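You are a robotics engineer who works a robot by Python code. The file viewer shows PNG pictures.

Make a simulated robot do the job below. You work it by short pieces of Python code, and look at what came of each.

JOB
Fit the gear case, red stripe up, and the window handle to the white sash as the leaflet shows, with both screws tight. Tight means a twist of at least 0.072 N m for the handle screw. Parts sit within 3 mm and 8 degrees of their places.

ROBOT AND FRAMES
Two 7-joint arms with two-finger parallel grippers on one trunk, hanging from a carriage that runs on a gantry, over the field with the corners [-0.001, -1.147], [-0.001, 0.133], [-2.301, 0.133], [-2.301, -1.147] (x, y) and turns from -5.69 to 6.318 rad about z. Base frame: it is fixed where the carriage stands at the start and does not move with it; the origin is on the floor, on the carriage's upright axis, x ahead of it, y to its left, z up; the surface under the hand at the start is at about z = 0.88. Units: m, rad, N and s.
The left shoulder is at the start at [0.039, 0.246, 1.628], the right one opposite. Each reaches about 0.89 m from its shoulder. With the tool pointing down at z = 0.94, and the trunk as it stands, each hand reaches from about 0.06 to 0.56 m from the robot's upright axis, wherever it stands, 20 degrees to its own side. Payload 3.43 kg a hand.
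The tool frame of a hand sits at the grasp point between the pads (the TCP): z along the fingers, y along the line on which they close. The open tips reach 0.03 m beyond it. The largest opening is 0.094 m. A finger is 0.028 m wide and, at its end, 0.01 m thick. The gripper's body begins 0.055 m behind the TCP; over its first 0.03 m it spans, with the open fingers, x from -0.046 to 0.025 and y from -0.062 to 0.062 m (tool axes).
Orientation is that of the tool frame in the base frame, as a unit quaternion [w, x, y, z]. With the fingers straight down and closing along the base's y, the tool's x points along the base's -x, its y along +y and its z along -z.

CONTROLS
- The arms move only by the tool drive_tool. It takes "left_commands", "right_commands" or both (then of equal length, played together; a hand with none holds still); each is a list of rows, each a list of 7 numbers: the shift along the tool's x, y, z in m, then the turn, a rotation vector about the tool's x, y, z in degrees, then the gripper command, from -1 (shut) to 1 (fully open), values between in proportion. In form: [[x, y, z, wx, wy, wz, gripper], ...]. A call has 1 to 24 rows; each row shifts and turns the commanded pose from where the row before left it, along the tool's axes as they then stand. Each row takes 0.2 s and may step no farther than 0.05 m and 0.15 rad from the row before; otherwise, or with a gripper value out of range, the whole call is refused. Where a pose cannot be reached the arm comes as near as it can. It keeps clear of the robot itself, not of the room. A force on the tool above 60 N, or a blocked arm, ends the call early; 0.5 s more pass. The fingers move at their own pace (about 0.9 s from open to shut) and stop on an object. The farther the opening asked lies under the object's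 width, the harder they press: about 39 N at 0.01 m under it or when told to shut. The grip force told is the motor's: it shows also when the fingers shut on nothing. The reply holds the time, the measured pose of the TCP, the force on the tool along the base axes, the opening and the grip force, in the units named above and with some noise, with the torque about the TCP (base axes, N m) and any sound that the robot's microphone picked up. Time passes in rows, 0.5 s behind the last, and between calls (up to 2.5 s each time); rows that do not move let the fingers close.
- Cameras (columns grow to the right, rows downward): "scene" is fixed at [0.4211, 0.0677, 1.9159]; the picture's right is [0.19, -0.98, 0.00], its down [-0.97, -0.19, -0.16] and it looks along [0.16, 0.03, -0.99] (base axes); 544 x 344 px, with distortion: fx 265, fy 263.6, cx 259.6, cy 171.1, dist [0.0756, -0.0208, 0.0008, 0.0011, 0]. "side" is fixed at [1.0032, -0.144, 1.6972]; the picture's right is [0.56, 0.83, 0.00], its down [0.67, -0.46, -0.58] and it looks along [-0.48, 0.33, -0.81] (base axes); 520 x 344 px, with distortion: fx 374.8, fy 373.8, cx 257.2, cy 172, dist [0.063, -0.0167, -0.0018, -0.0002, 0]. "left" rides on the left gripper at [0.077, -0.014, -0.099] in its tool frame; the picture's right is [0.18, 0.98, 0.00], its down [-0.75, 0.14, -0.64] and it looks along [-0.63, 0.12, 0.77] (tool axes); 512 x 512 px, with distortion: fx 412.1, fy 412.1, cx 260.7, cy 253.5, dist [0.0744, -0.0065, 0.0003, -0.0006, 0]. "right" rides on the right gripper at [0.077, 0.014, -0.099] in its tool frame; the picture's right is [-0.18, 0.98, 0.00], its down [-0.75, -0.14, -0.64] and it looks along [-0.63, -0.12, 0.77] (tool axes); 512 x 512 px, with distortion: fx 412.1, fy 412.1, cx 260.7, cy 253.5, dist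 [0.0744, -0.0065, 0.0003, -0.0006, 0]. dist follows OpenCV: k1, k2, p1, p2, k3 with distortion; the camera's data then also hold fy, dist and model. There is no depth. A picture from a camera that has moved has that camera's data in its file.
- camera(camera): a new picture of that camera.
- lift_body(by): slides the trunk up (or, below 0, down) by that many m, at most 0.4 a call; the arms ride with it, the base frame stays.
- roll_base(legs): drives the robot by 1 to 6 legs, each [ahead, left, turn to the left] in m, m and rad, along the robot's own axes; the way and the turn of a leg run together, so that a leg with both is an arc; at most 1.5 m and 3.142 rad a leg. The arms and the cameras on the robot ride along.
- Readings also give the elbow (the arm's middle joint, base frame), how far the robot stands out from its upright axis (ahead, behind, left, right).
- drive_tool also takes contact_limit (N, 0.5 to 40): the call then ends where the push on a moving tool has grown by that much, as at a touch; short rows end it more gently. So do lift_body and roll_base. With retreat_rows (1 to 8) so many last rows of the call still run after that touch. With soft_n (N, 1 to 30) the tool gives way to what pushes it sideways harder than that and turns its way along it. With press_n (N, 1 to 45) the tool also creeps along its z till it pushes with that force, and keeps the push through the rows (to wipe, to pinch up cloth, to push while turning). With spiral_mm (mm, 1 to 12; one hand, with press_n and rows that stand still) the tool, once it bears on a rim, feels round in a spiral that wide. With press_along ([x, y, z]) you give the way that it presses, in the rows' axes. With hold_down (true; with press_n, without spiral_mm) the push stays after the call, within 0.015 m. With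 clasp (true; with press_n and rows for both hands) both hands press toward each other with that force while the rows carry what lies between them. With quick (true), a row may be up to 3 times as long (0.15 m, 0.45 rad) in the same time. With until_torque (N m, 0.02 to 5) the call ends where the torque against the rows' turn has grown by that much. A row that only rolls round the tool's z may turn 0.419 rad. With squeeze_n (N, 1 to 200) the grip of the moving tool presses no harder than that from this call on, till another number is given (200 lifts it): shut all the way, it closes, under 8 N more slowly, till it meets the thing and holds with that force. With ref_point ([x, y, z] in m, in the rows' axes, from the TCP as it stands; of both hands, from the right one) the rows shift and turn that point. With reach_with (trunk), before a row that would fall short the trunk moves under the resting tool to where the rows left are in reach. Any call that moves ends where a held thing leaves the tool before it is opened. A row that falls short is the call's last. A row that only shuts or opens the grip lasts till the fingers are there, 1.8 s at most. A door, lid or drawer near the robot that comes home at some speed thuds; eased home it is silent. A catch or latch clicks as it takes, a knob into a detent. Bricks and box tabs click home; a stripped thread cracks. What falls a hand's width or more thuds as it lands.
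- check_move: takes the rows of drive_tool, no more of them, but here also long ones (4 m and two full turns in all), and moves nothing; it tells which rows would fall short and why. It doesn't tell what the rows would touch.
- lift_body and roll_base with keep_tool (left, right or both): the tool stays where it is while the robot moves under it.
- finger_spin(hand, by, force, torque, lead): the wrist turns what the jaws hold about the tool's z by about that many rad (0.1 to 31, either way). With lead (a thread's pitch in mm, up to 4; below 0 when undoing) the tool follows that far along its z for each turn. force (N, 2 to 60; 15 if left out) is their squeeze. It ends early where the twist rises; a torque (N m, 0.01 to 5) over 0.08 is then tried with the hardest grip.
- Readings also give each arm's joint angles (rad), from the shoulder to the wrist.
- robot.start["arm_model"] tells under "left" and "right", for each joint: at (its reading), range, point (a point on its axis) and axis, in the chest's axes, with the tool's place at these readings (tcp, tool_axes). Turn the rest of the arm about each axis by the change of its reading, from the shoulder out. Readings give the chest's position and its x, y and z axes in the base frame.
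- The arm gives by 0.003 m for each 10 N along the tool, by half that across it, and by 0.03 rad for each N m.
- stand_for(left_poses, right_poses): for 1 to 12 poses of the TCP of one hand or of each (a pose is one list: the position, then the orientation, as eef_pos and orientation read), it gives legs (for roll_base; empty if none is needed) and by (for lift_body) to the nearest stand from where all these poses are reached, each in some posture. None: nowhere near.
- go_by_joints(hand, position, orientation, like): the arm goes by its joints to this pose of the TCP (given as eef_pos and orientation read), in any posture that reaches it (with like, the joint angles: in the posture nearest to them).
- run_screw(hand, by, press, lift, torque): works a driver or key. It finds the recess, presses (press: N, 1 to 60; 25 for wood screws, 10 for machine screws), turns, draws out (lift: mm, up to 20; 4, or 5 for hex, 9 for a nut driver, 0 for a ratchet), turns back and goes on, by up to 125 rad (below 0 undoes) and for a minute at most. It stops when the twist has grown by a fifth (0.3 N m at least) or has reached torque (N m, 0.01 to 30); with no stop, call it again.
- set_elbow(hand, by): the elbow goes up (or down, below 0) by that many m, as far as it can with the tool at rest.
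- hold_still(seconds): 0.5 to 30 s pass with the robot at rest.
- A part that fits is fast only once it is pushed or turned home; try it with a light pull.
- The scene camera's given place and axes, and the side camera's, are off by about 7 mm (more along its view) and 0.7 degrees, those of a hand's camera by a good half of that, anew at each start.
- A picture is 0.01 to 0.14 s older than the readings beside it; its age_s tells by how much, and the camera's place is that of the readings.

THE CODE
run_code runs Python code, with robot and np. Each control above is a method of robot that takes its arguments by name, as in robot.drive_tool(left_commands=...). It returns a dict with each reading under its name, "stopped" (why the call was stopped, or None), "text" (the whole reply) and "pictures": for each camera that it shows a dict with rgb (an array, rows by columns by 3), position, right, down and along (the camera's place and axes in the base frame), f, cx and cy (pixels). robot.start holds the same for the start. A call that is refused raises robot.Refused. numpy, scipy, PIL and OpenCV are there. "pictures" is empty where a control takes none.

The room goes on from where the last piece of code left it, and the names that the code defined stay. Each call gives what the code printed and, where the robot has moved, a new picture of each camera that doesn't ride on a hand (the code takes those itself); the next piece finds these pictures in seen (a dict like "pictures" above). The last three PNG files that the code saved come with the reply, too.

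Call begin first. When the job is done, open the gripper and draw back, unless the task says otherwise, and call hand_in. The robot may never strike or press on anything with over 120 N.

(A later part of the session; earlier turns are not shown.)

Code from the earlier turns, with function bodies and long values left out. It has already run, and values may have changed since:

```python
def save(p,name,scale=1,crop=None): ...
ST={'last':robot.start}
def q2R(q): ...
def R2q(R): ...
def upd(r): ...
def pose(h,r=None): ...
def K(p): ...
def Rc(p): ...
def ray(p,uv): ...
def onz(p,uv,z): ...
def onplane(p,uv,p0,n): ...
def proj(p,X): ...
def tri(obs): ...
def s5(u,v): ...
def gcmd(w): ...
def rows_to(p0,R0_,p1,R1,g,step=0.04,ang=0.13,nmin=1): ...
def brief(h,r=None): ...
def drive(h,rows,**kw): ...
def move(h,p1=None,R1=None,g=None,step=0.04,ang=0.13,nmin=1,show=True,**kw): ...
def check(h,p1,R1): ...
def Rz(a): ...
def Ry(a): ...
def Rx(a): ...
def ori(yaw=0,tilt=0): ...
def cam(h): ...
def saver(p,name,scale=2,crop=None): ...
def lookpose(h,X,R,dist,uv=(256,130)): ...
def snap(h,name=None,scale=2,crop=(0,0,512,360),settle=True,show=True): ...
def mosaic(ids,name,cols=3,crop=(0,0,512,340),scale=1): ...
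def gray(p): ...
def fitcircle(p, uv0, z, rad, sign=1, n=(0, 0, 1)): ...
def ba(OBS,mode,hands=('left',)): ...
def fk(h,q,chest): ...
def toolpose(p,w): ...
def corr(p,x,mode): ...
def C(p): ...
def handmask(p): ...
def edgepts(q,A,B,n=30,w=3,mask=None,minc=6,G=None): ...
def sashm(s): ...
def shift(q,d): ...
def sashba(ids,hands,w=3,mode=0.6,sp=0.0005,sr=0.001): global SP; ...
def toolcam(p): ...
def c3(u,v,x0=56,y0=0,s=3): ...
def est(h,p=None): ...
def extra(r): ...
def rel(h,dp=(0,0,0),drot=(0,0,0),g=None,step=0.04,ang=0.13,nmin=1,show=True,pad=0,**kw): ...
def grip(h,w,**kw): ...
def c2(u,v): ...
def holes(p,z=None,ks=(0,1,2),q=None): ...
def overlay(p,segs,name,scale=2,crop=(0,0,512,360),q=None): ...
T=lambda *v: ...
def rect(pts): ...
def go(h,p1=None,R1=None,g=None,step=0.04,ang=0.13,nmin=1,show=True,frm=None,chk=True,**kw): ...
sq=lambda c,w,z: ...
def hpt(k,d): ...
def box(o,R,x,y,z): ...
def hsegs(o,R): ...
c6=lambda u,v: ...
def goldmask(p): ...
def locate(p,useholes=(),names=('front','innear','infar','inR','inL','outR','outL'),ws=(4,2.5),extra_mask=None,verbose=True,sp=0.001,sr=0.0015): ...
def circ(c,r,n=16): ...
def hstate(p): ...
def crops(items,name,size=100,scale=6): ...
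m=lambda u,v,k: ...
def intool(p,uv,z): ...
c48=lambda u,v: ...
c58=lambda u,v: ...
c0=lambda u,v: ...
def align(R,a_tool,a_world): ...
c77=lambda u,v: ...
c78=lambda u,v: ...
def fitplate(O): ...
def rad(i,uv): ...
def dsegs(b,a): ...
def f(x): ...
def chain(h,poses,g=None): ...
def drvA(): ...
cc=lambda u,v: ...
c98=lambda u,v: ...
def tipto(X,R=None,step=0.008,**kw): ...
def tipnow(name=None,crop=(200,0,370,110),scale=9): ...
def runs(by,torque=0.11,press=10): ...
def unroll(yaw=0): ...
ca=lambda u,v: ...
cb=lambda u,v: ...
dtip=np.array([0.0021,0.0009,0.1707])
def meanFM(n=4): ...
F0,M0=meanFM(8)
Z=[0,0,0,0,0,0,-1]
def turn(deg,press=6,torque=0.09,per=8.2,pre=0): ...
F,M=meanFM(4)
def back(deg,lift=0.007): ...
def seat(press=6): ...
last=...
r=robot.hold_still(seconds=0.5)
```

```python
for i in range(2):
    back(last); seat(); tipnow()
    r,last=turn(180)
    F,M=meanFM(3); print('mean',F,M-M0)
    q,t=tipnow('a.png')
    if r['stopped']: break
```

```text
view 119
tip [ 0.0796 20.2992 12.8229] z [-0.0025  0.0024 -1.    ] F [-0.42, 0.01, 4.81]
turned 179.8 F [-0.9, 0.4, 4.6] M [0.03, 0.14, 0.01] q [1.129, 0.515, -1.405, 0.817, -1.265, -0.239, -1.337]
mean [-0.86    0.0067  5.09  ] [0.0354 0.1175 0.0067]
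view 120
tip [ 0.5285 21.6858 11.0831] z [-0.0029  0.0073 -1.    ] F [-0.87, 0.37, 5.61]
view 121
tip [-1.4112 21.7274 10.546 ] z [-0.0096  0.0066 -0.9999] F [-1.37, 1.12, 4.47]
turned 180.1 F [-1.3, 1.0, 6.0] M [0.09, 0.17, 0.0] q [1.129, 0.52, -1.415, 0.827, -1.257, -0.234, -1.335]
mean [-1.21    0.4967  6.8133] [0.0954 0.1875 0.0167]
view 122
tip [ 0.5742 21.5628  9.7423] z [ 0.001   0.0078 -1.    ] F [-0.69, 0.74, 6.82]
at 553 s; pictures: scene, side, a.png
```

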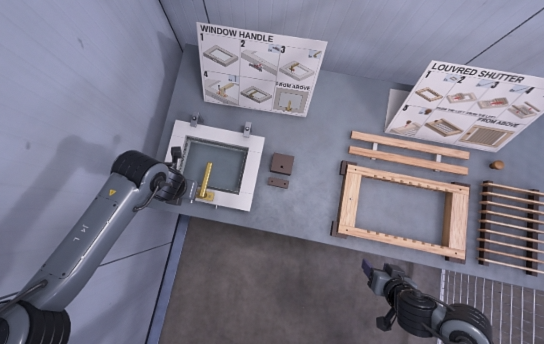

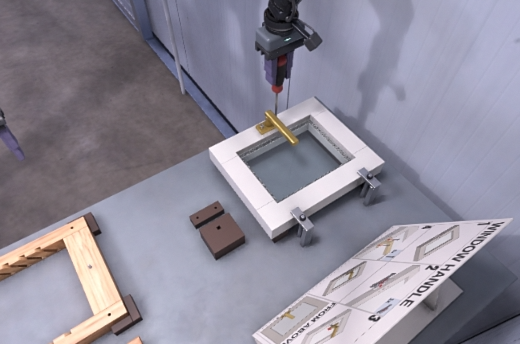

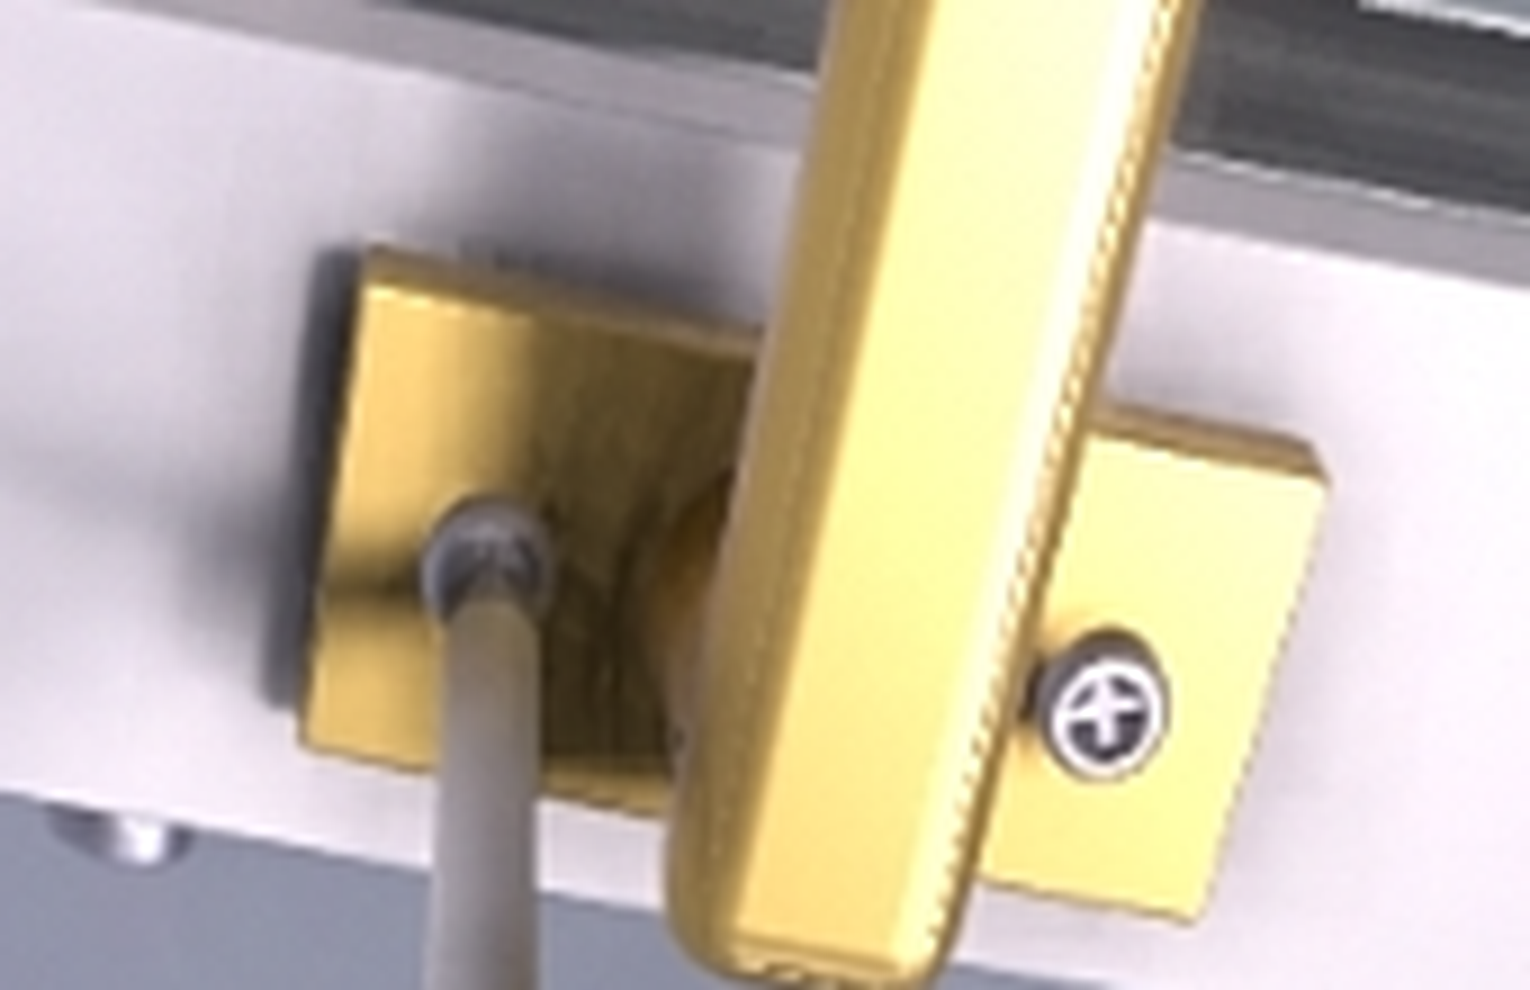

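```python
for i in range(2):
    back(last); seat(); tipnow()
    r,last=turn(180,torque=0.07)
    F,M=meanFM(3); print('mean',F,M-M0)
    q,t=tipnow('a.png')
    if r['stopped']: break
```

```text
view 123
tip [-0.9125 21.5687  9.0812] z [-0.0048  0.0043 -1.    ] F [-0.99, 0.7, 4.52]
turned 180.0 F [-0.3, 0.1, 7.2] M [0.06, 0.05, 0.04] q [1.129, 0.524, -1.419, 0.833, -1.253, -0.232, -1.328]
mean [-0.35    0.3833  6.57  ] [0.0788 0.0775 0.0133]
view 124
tip [ 0.8295 21.8635  9.6307] z [ 0.0012  0.0063 -1.    ] F [-0.49, 0.42, 6.7]
view 125
tip [-0.2333 20.12   12.0899] z [ 0.0011  0.0037 -1.    ] F [-0.5, 0.24, 3.83]
turned 180.2 F [-0.2, 0.3, 4.8] M [0.09, 0.0, -0.02] q [1.131, 0.52, -1.415, 0.826, -1.258, -0.23, -1.337]
mean [-0.3133  0.5533  4.64  ] [0.0754 0.0242 0.0067]
view 126
tip [ 1.0832 21.6937 11.0598] z [ 0.0014  0.0053 -1.    ] F [0.14, 0.46, 4.79]
at 584 s; pictures: scene, side, a.png
```

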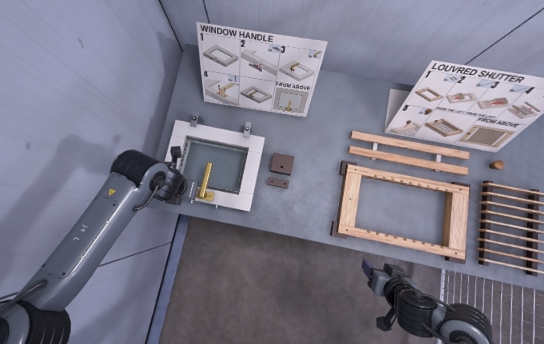

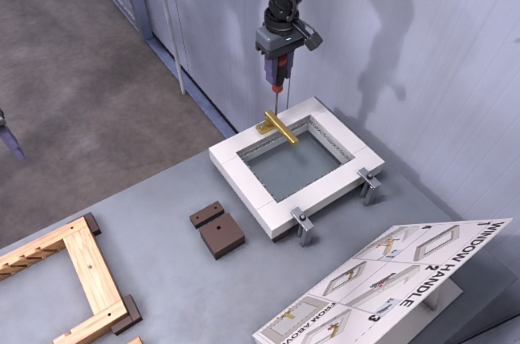

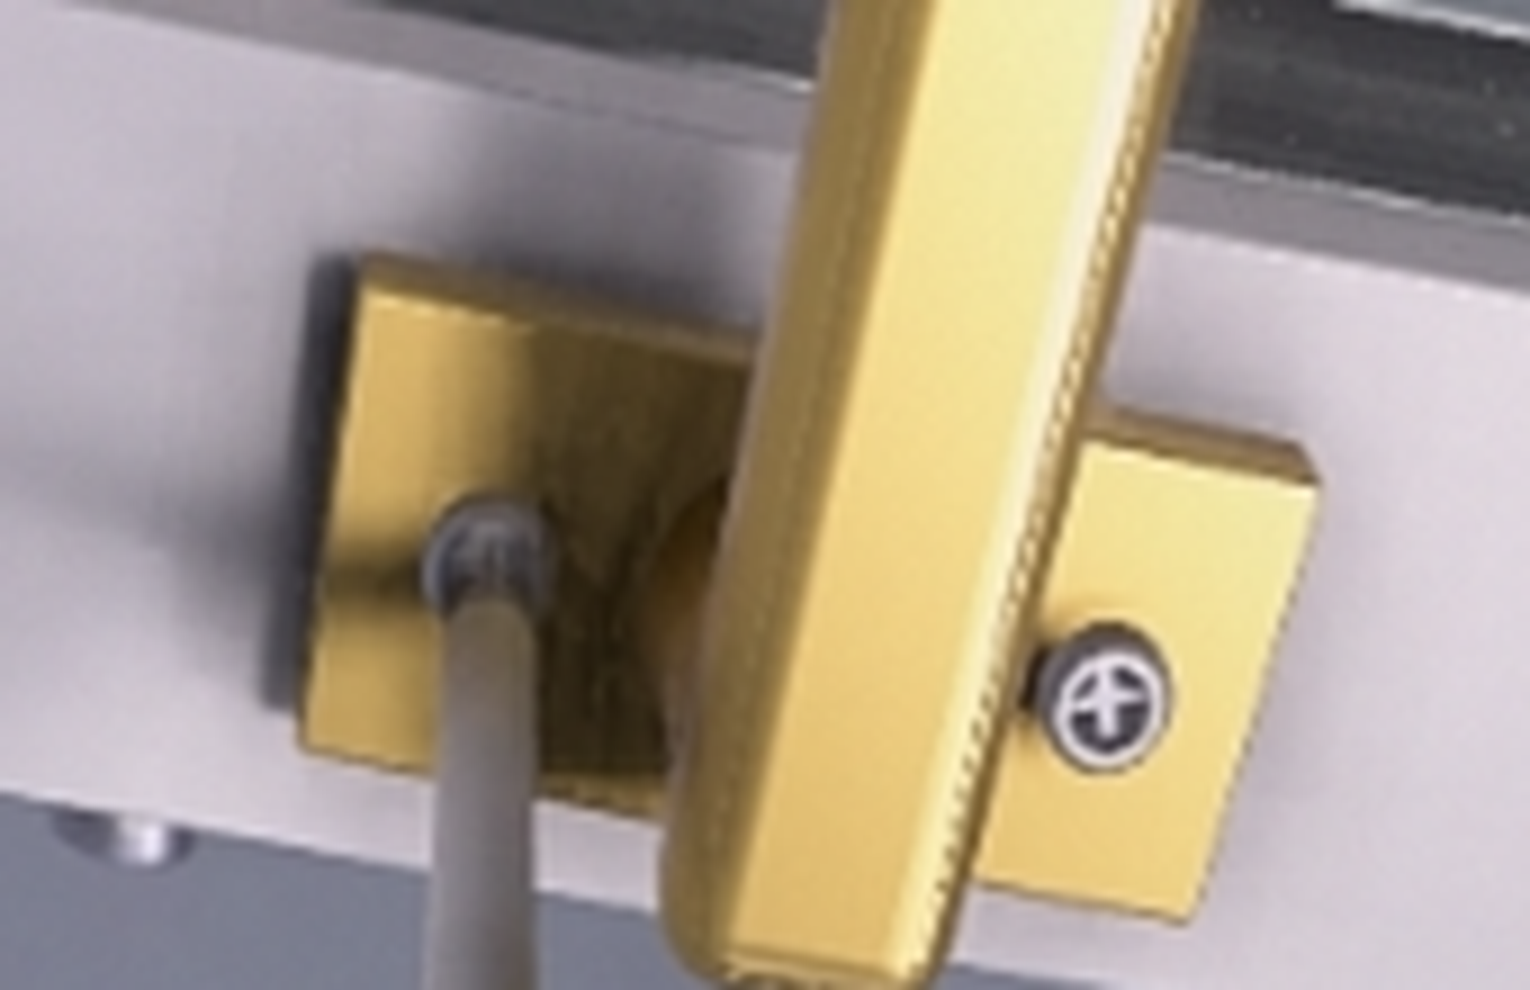

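```python
back(last,lift=0.009)
q,t=tipnow()
tipto(T(0,0.0215,0.030)); 
rel('left',(-0.024,0,0),step=0.012,show=False)
rel('left',(0,-0.043,0),step=0.015,show=False,pad=1)
q,t=tipnow('b.png',crop=(120,120,420,400),scale=4)
tipto(T(-0.001,-0.0217,0.030))
q,t=tipnow()
tipto(T(-0.001,-0.0217,0.020),step=0.004)
q,t=tipnow('a.png')
print(ST['last']['left_joint angles'],ST['last']['left_elbow'])
```

```text
view 127
tip [-0.2778 20.0326 16.4952] z [-0.0041 -0.0013 -1.    ] F [0.35, 0.33, -0.97]
view 129
tip [-24.4293 -21.046   29.8387] z [ 0.0046 -0.0006 -1.    ] F [0.21, 0.04, -0.7]
view 131
tip [ -0.8621 -22.5218  29.9655] z [ 0.0012  0.0077 -1.    ] F [-0.54, -0.57, -1.04]
view 133
tip [ -0.8811 -21.1951  20.3714] z [ 0.0034 -0.0012 -1.    ] F [0.11, 0.06, -0.78]
[1.049, 0.454, -1.162, 0.826, -1.346, -0.442, 1.799] [0.1915, 0.3326, 1.4802]
at 599 s; pictures: scene, side, b.png, a.png
```

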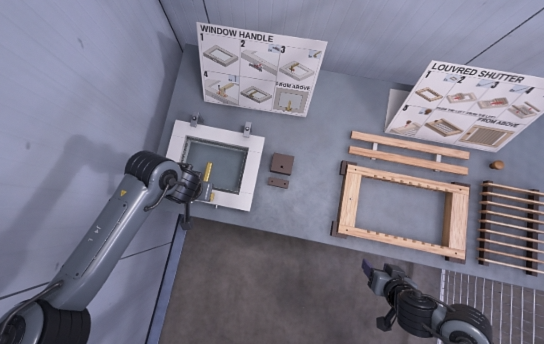

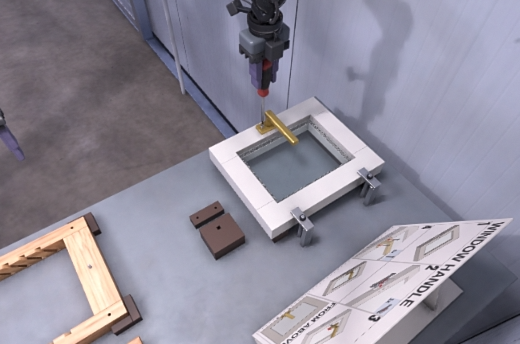

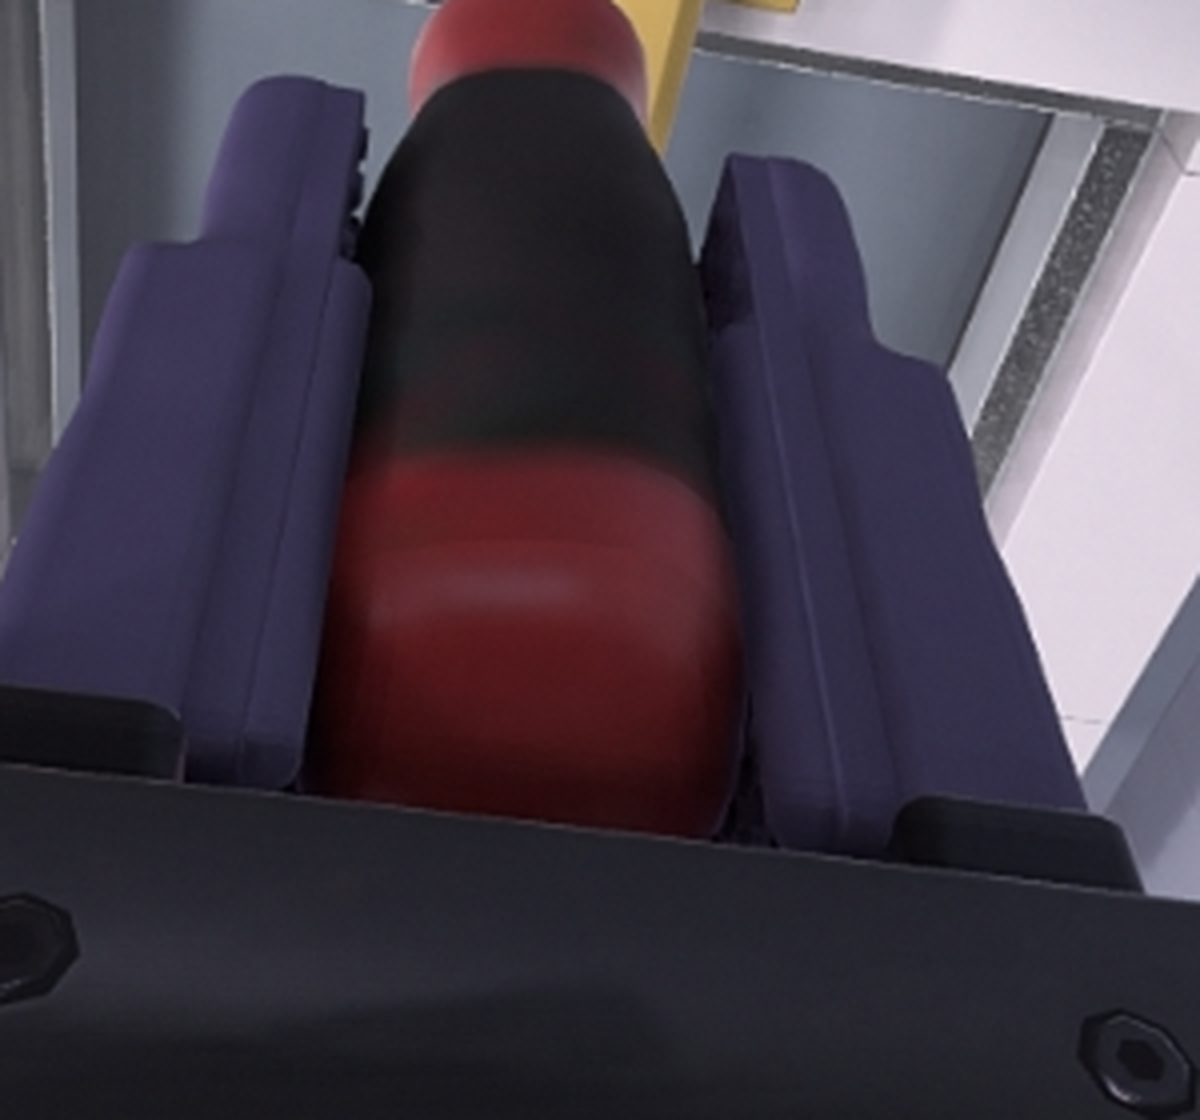

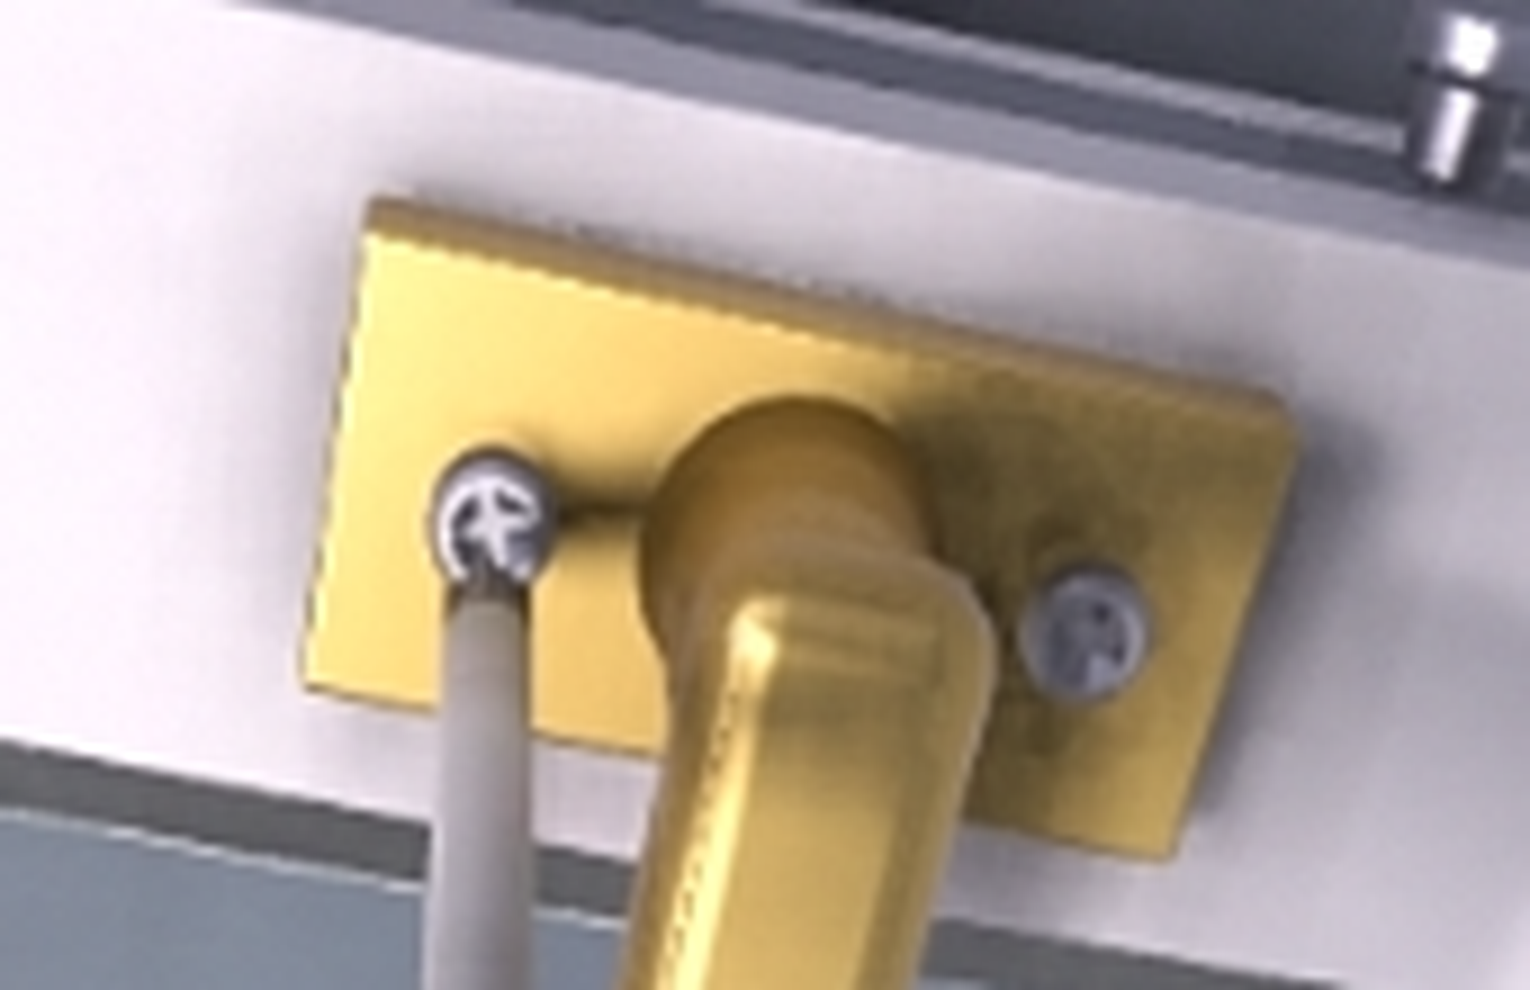

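```python
seat(); tipnow('b.png')
r,last=turn(180,torque=0.07)
q,t=tipnow()
back(last); seat(); tipnow()
r,last=turn(180,torque=0.07)
F,M=meanFM(2); print('mean',F,M-M0)
q,t=tipnow('a.png')
```

```text
view 134
tip [ -1.4425 -21.1632  12.4228] z [-0.0097 -0.0035 -0.9999] F [-0.86, 0.07, 4.22]
turned 179.8 F [-0.5, 0.0, 4.4] M [-0.03, 0.22, 0.04] q [1.293, 0.461, -1.833, 0.923, -1.114, 0.033, -1.061]
view 135
tip [  0.7793 -21.7978  11.5753] z [-0.003  -0.0069 -1.    ] F [-1.32, -0.59, 4.46]
view 136
tip [ -1.369  -21.1007  11.4343] z [-0.008  -0.0037 -1.    ] F [-1.64, 0.58, 3.96]
turned 180.0 F [-1.0, -0.9, 5.2] M [-0.13, 0.2, 0.01] q [1.26, 0.463, -1.751, 0.908, -1.152, -0.026, -1.107]
mean [-1.29  -0.675  5.68 ] [-0.0613  0.1775  0.01  ]
view 137
tip [  0.9096 -21.7622  11.2248] z [-0.0059 -0.0057 -1.    ] F [-0.71, -0.5, 5.13]
at 624 s; pictures: scene, side, b.png, a.png
```

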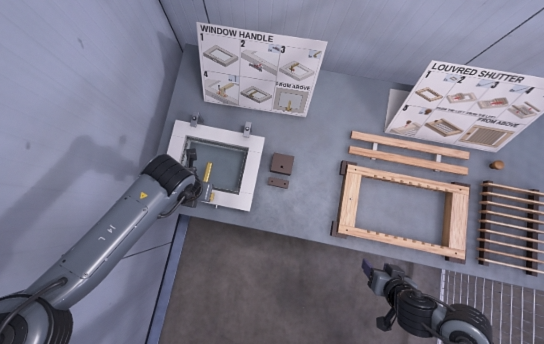

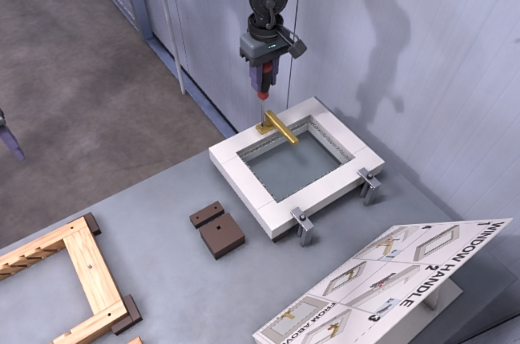

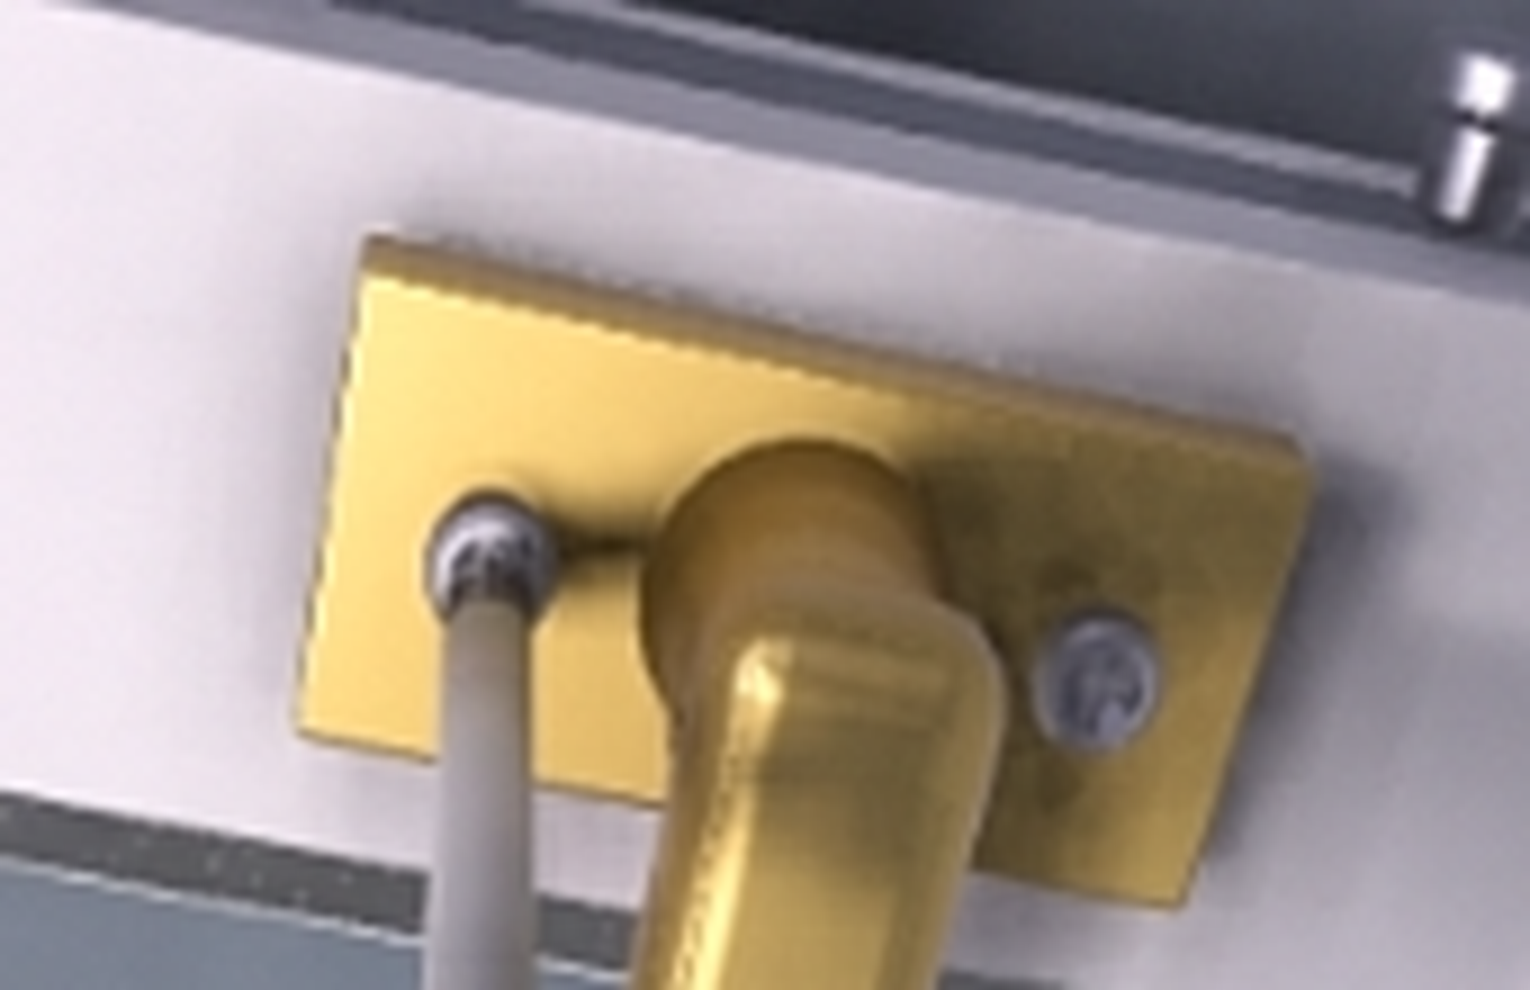

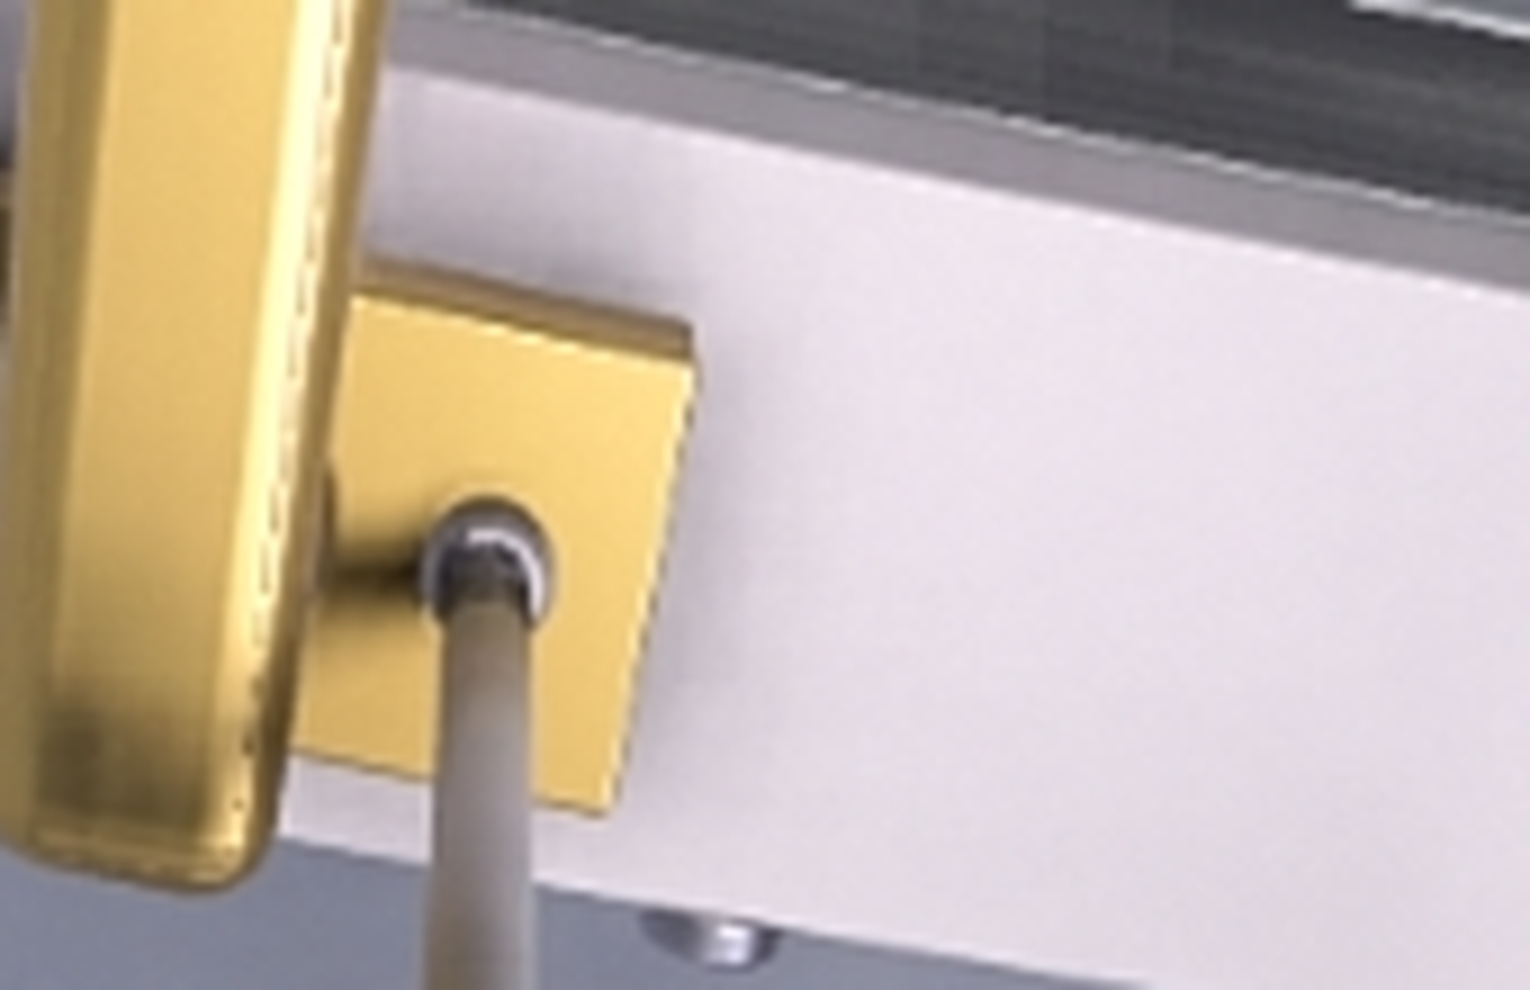

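```python
for i in range(4):
    back(last); seat(); tipnow()
    r,last=turn(180,torque=0.07)
    F,M=meanFM(2); print('mean',F,M-M0)
    q,t=tipnow('a.png')
    if r['stopped']: break
```

```text
view 138
tip [ -1.3474 -21.1491  10.8814] z [-0.0099 -0.0029 -0.9999] F [-1.06, 0.72, 4.66]
turned 179.9 F [-1.4, -0.5, 3.5] M [-0.09, 0.15, -0.05] q [1.232, 0.461, -1.682, 0.88, -1.178, -0.058, -1.148]
mean [-0.74 -0.18  3.88] [-0.0413  0.1575  0.01  ]
view 139
tip [  0.9411 -21.8387  10.7775] z [-0.0062 -0.009  -0.9999] F [-1.2, -0.3, 3.64]
view 140
tip [ -1.2707 -21.0284  10.61  ] z [-0.0087 -0.0058 -0.9999] F [-1.16, 0.23, 2.56]
turned 179.9 F [-0.7, 0.5, 5.0] M [-0.04, 0.1, -0.01] q [1.21, 0.466, -1.63, 0.883, -1.196, -0.105, -1.168]
mean [-0.775 -0.59   4.52 ] [-0.0862  0.1575  0.005 ]
view 141
tip [  0.9231 -21.8276  10.415 ] z [-0.0004 -0.0037 -1.    ] F [-0.47, -0.36, 4.58]
view 142
tip [ -1.1331 -21.0349  10.1736] z [-0.009  -0.0032 -1.    ] F [-1.48, -0.08, 4.3]
turned 179.7 F [-1.5, -0.8, 5.2] M [-0.17, 0.21, 0.02] q [1.196, 0.461, -1.592, 0.859, -1.21, -0.122, -1.192]
mean [-1.245 -0.48   6.005] [-0.0963  0.2125  0.01  ]
view 143
tip [  1.0117 -21.7973  10.0746] z [-0.0032 -0.0076 -1.    ] F [-1.24, -0.64, 6.2]
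view 144
tip [ -1.1791 -21.0285   9.7732] z [-0.0123 -0.0031 -0.9999] F [-1.21, 0.34, 4.77]
turned 179.8 F [-0.3, -0.3, 4.1] M [-0.02, 0.04, 0.02] q [1.183, 0.463, -1.56, 0.857, -1.22, -0.147, -1.208]
mean [-0.255 -0.235  4.425] [-0.0413  0.1075  0.    ]
view 145
tip [  0.9464 -21.8323   9.6002] z [-0.0036 -0.0055 -1.    ] F [-0.27, -0.84, 4.64]
at 687 s; pictures: scene, side, a.png
```

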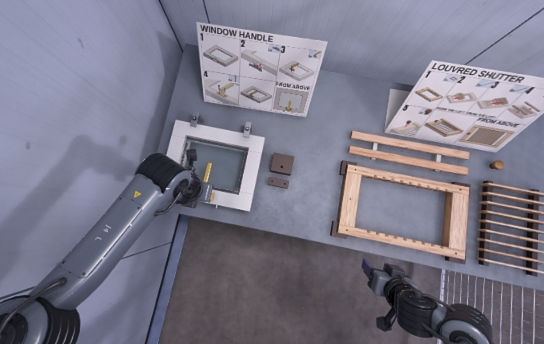

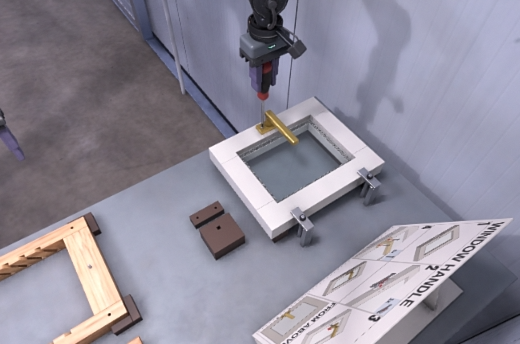

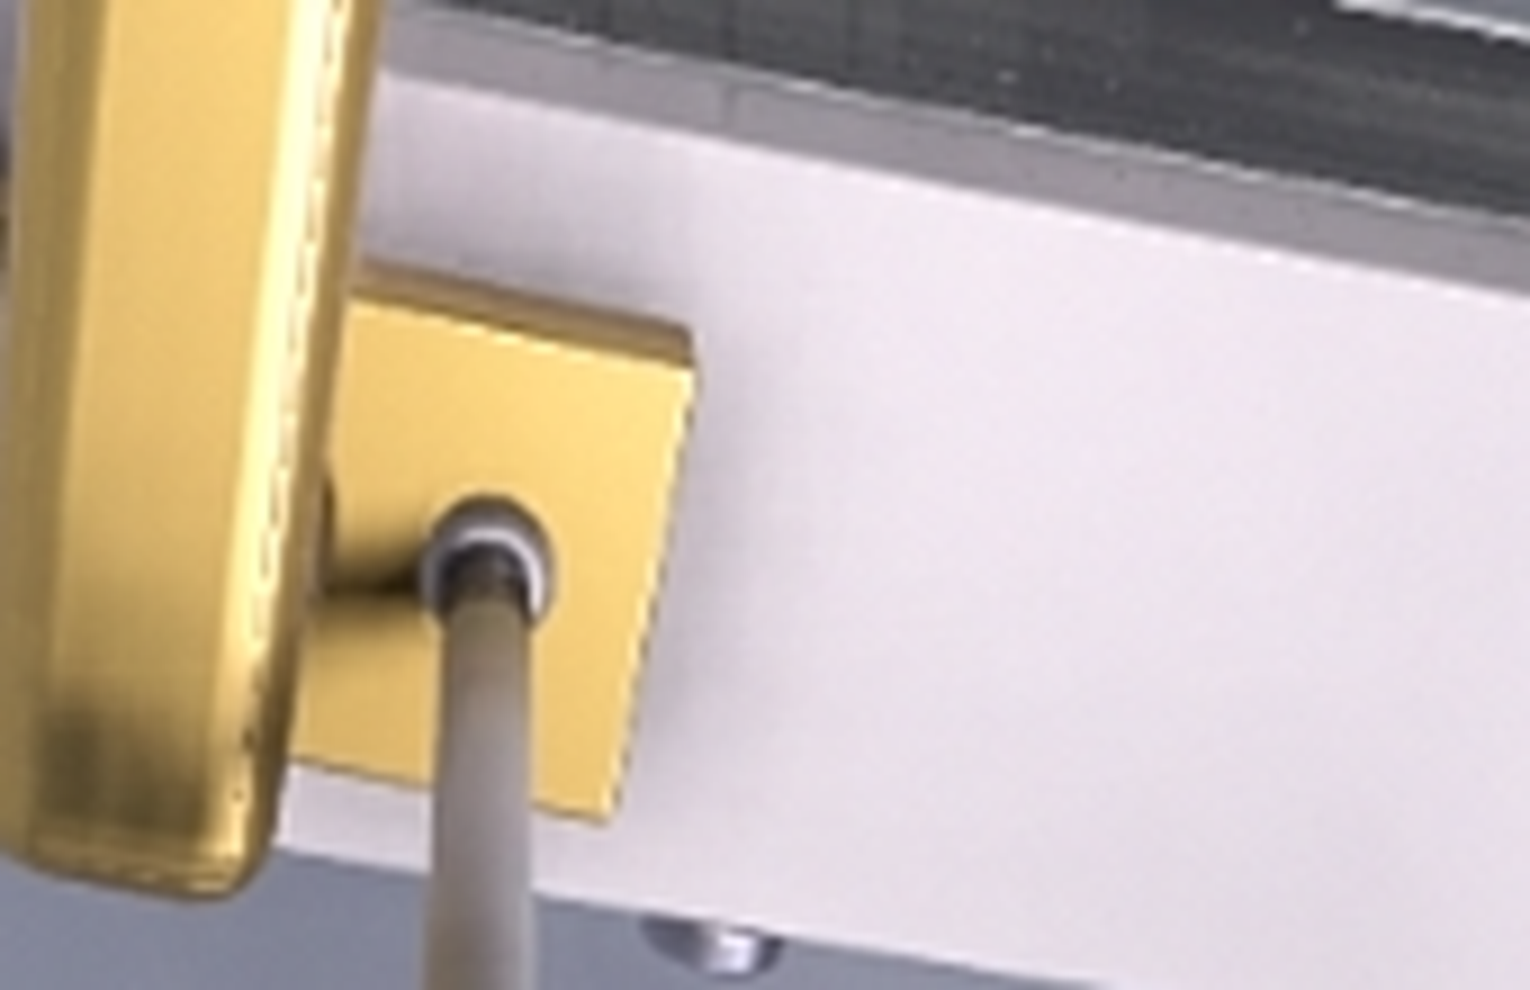

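```python
for i in range(2):
    back(last); seat(press=7); tipnow()
    r,last=turn(120,press=7,torque=0.06,per=5)
    if not r['stopped']:
        r,a2=turn(60,press=7,torque=0.06,per=5); last+=a2
    F,M=meanFM(4); print('mean',F,M-M0)
    q,t=tipnow('a.png')
    if r['stopped']: break
print(last)
```

```text
view 146
tip [ -1.1415 -20.992    9.4031] z [-0.007  -0.0063 -1.    ] F [-1.44, -0.18, 4.68]
turned 119.7 F [-1.1, 0.2, 6.3] M [-0.04, 0.08, 0.03] q [1.082, 0.459, -1.304, 0.834, -1.288, -0.337, -0.265]
turned 59.7 F [-0.9, -0.5, 6.8] M [-0.14, 0.18, 0.06] q [1.173, 0.466, -1.536, 0.855, -1.223, -0.159, -1.218]
mean [-0.85   -0.8525  6.2425] [-0.1413  0.1325  0.08  ]
view 147
tip [  1.3279 -21.8316   9.6644] z [ 0.0006 -0.0107 -0.9999] F [-0.92, -0.53, 5.71]
view 148
tip [ -1.1679 -20.8276   9.2114] z [-0.0072 -0.0036 -1.    ] F [-1.66, 0.07, 5.37]
   >> stopped in row 4 (left hand): the torque grew by the amount asked; the commanded pose is now the measured one
turned 15.9 F [-0.5, -0.1, 0.6] M [-0.03, 0.09, -0.02] q [0.958, 0.405, -0.908, 0.744, -1.358, -0.632, 1.353]
mean [-0.0275 -0.01   -0.2425] [ 0.0038 -0.0075 -0.01  ]
view 149
tip [ -0.9356 -20.7048   9.2611] z [-0.0039 -0.0063 -1.    ] F [0.33, -0.21, -0.19]
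15.876415957506497
at 721 s; pictures: scene, side, a.png
```

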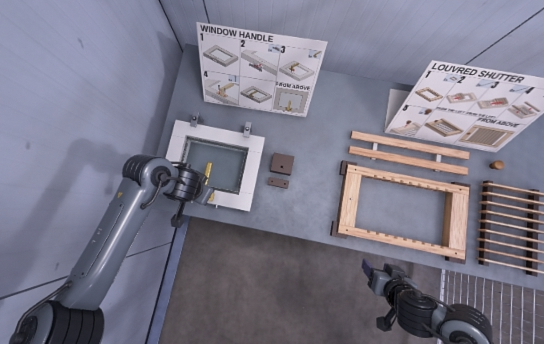

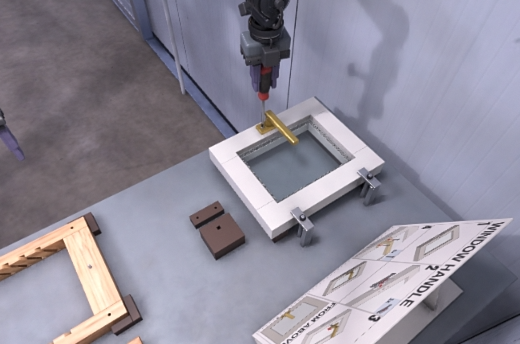

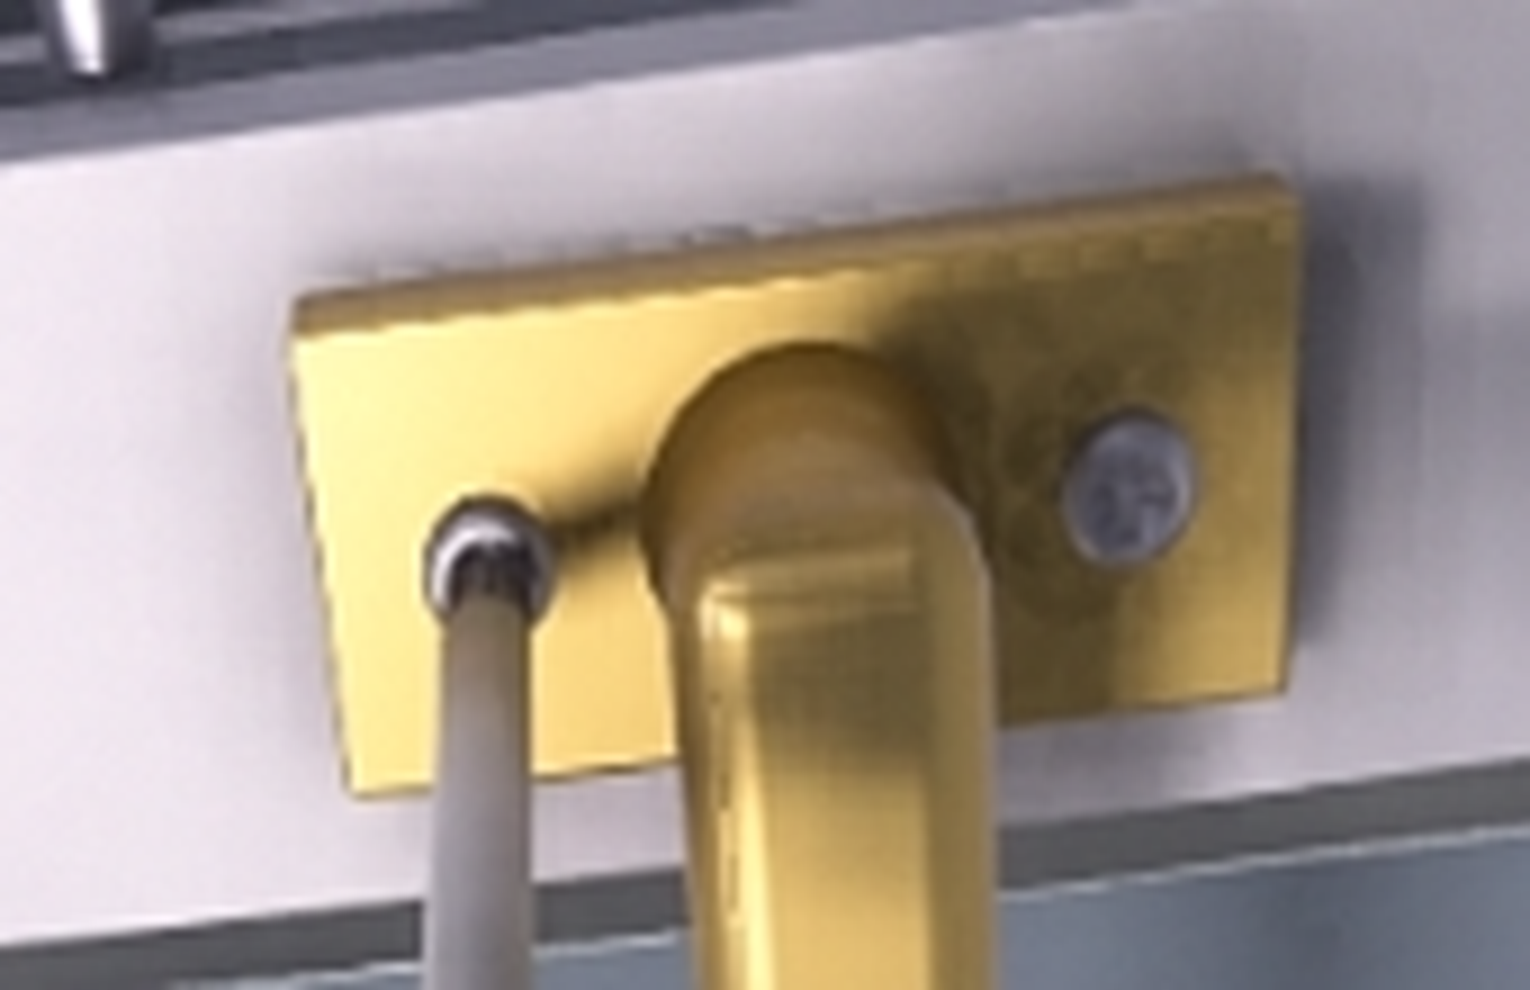

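```python
back(last,lift=0.009)
def swap(y):
    q,t=tipnow()
    tipto(T(-0.001,t[1],0.030))
    rel('left',(-0.023,0,0),step=0.012,show=False)
    rel('left',(0,y-t[1],0),step=0.015,show=False,pad=1)
    tipnow()
    tipto(T(-0.001,y,0.030))
    tipto(T(-0.001,y,0.018),step=0.004)
    return tipnow('b.png')
swap(0.0218)
print(ST['last']['left_joint angles'],ST['last']['left_elbow'])
```

```text
view 150
tip [ -1.3148 -21.1508  18.2321] z [ 0.0006 -0.008  -1.    ] F [0.18, 0.11, -1.12]
view 152
tip [-23.7372  21.4234  29.5989] z [-0.0013  0.0085 -1.    ] F [-0.16, -0.33, -0.65]
view 155
tip [-0.6565 21.4208 17.2043] z [-0.0017 -0.0026 -1.    ] F [0.42, 0.16, -1.21]
[1.065, 0.499, -1.199, 0.77, -1.318, -0.377, 1.717] [0.1878, 0.351, 1.4874]
at 731 s; pictures: scene, side, b.png
```

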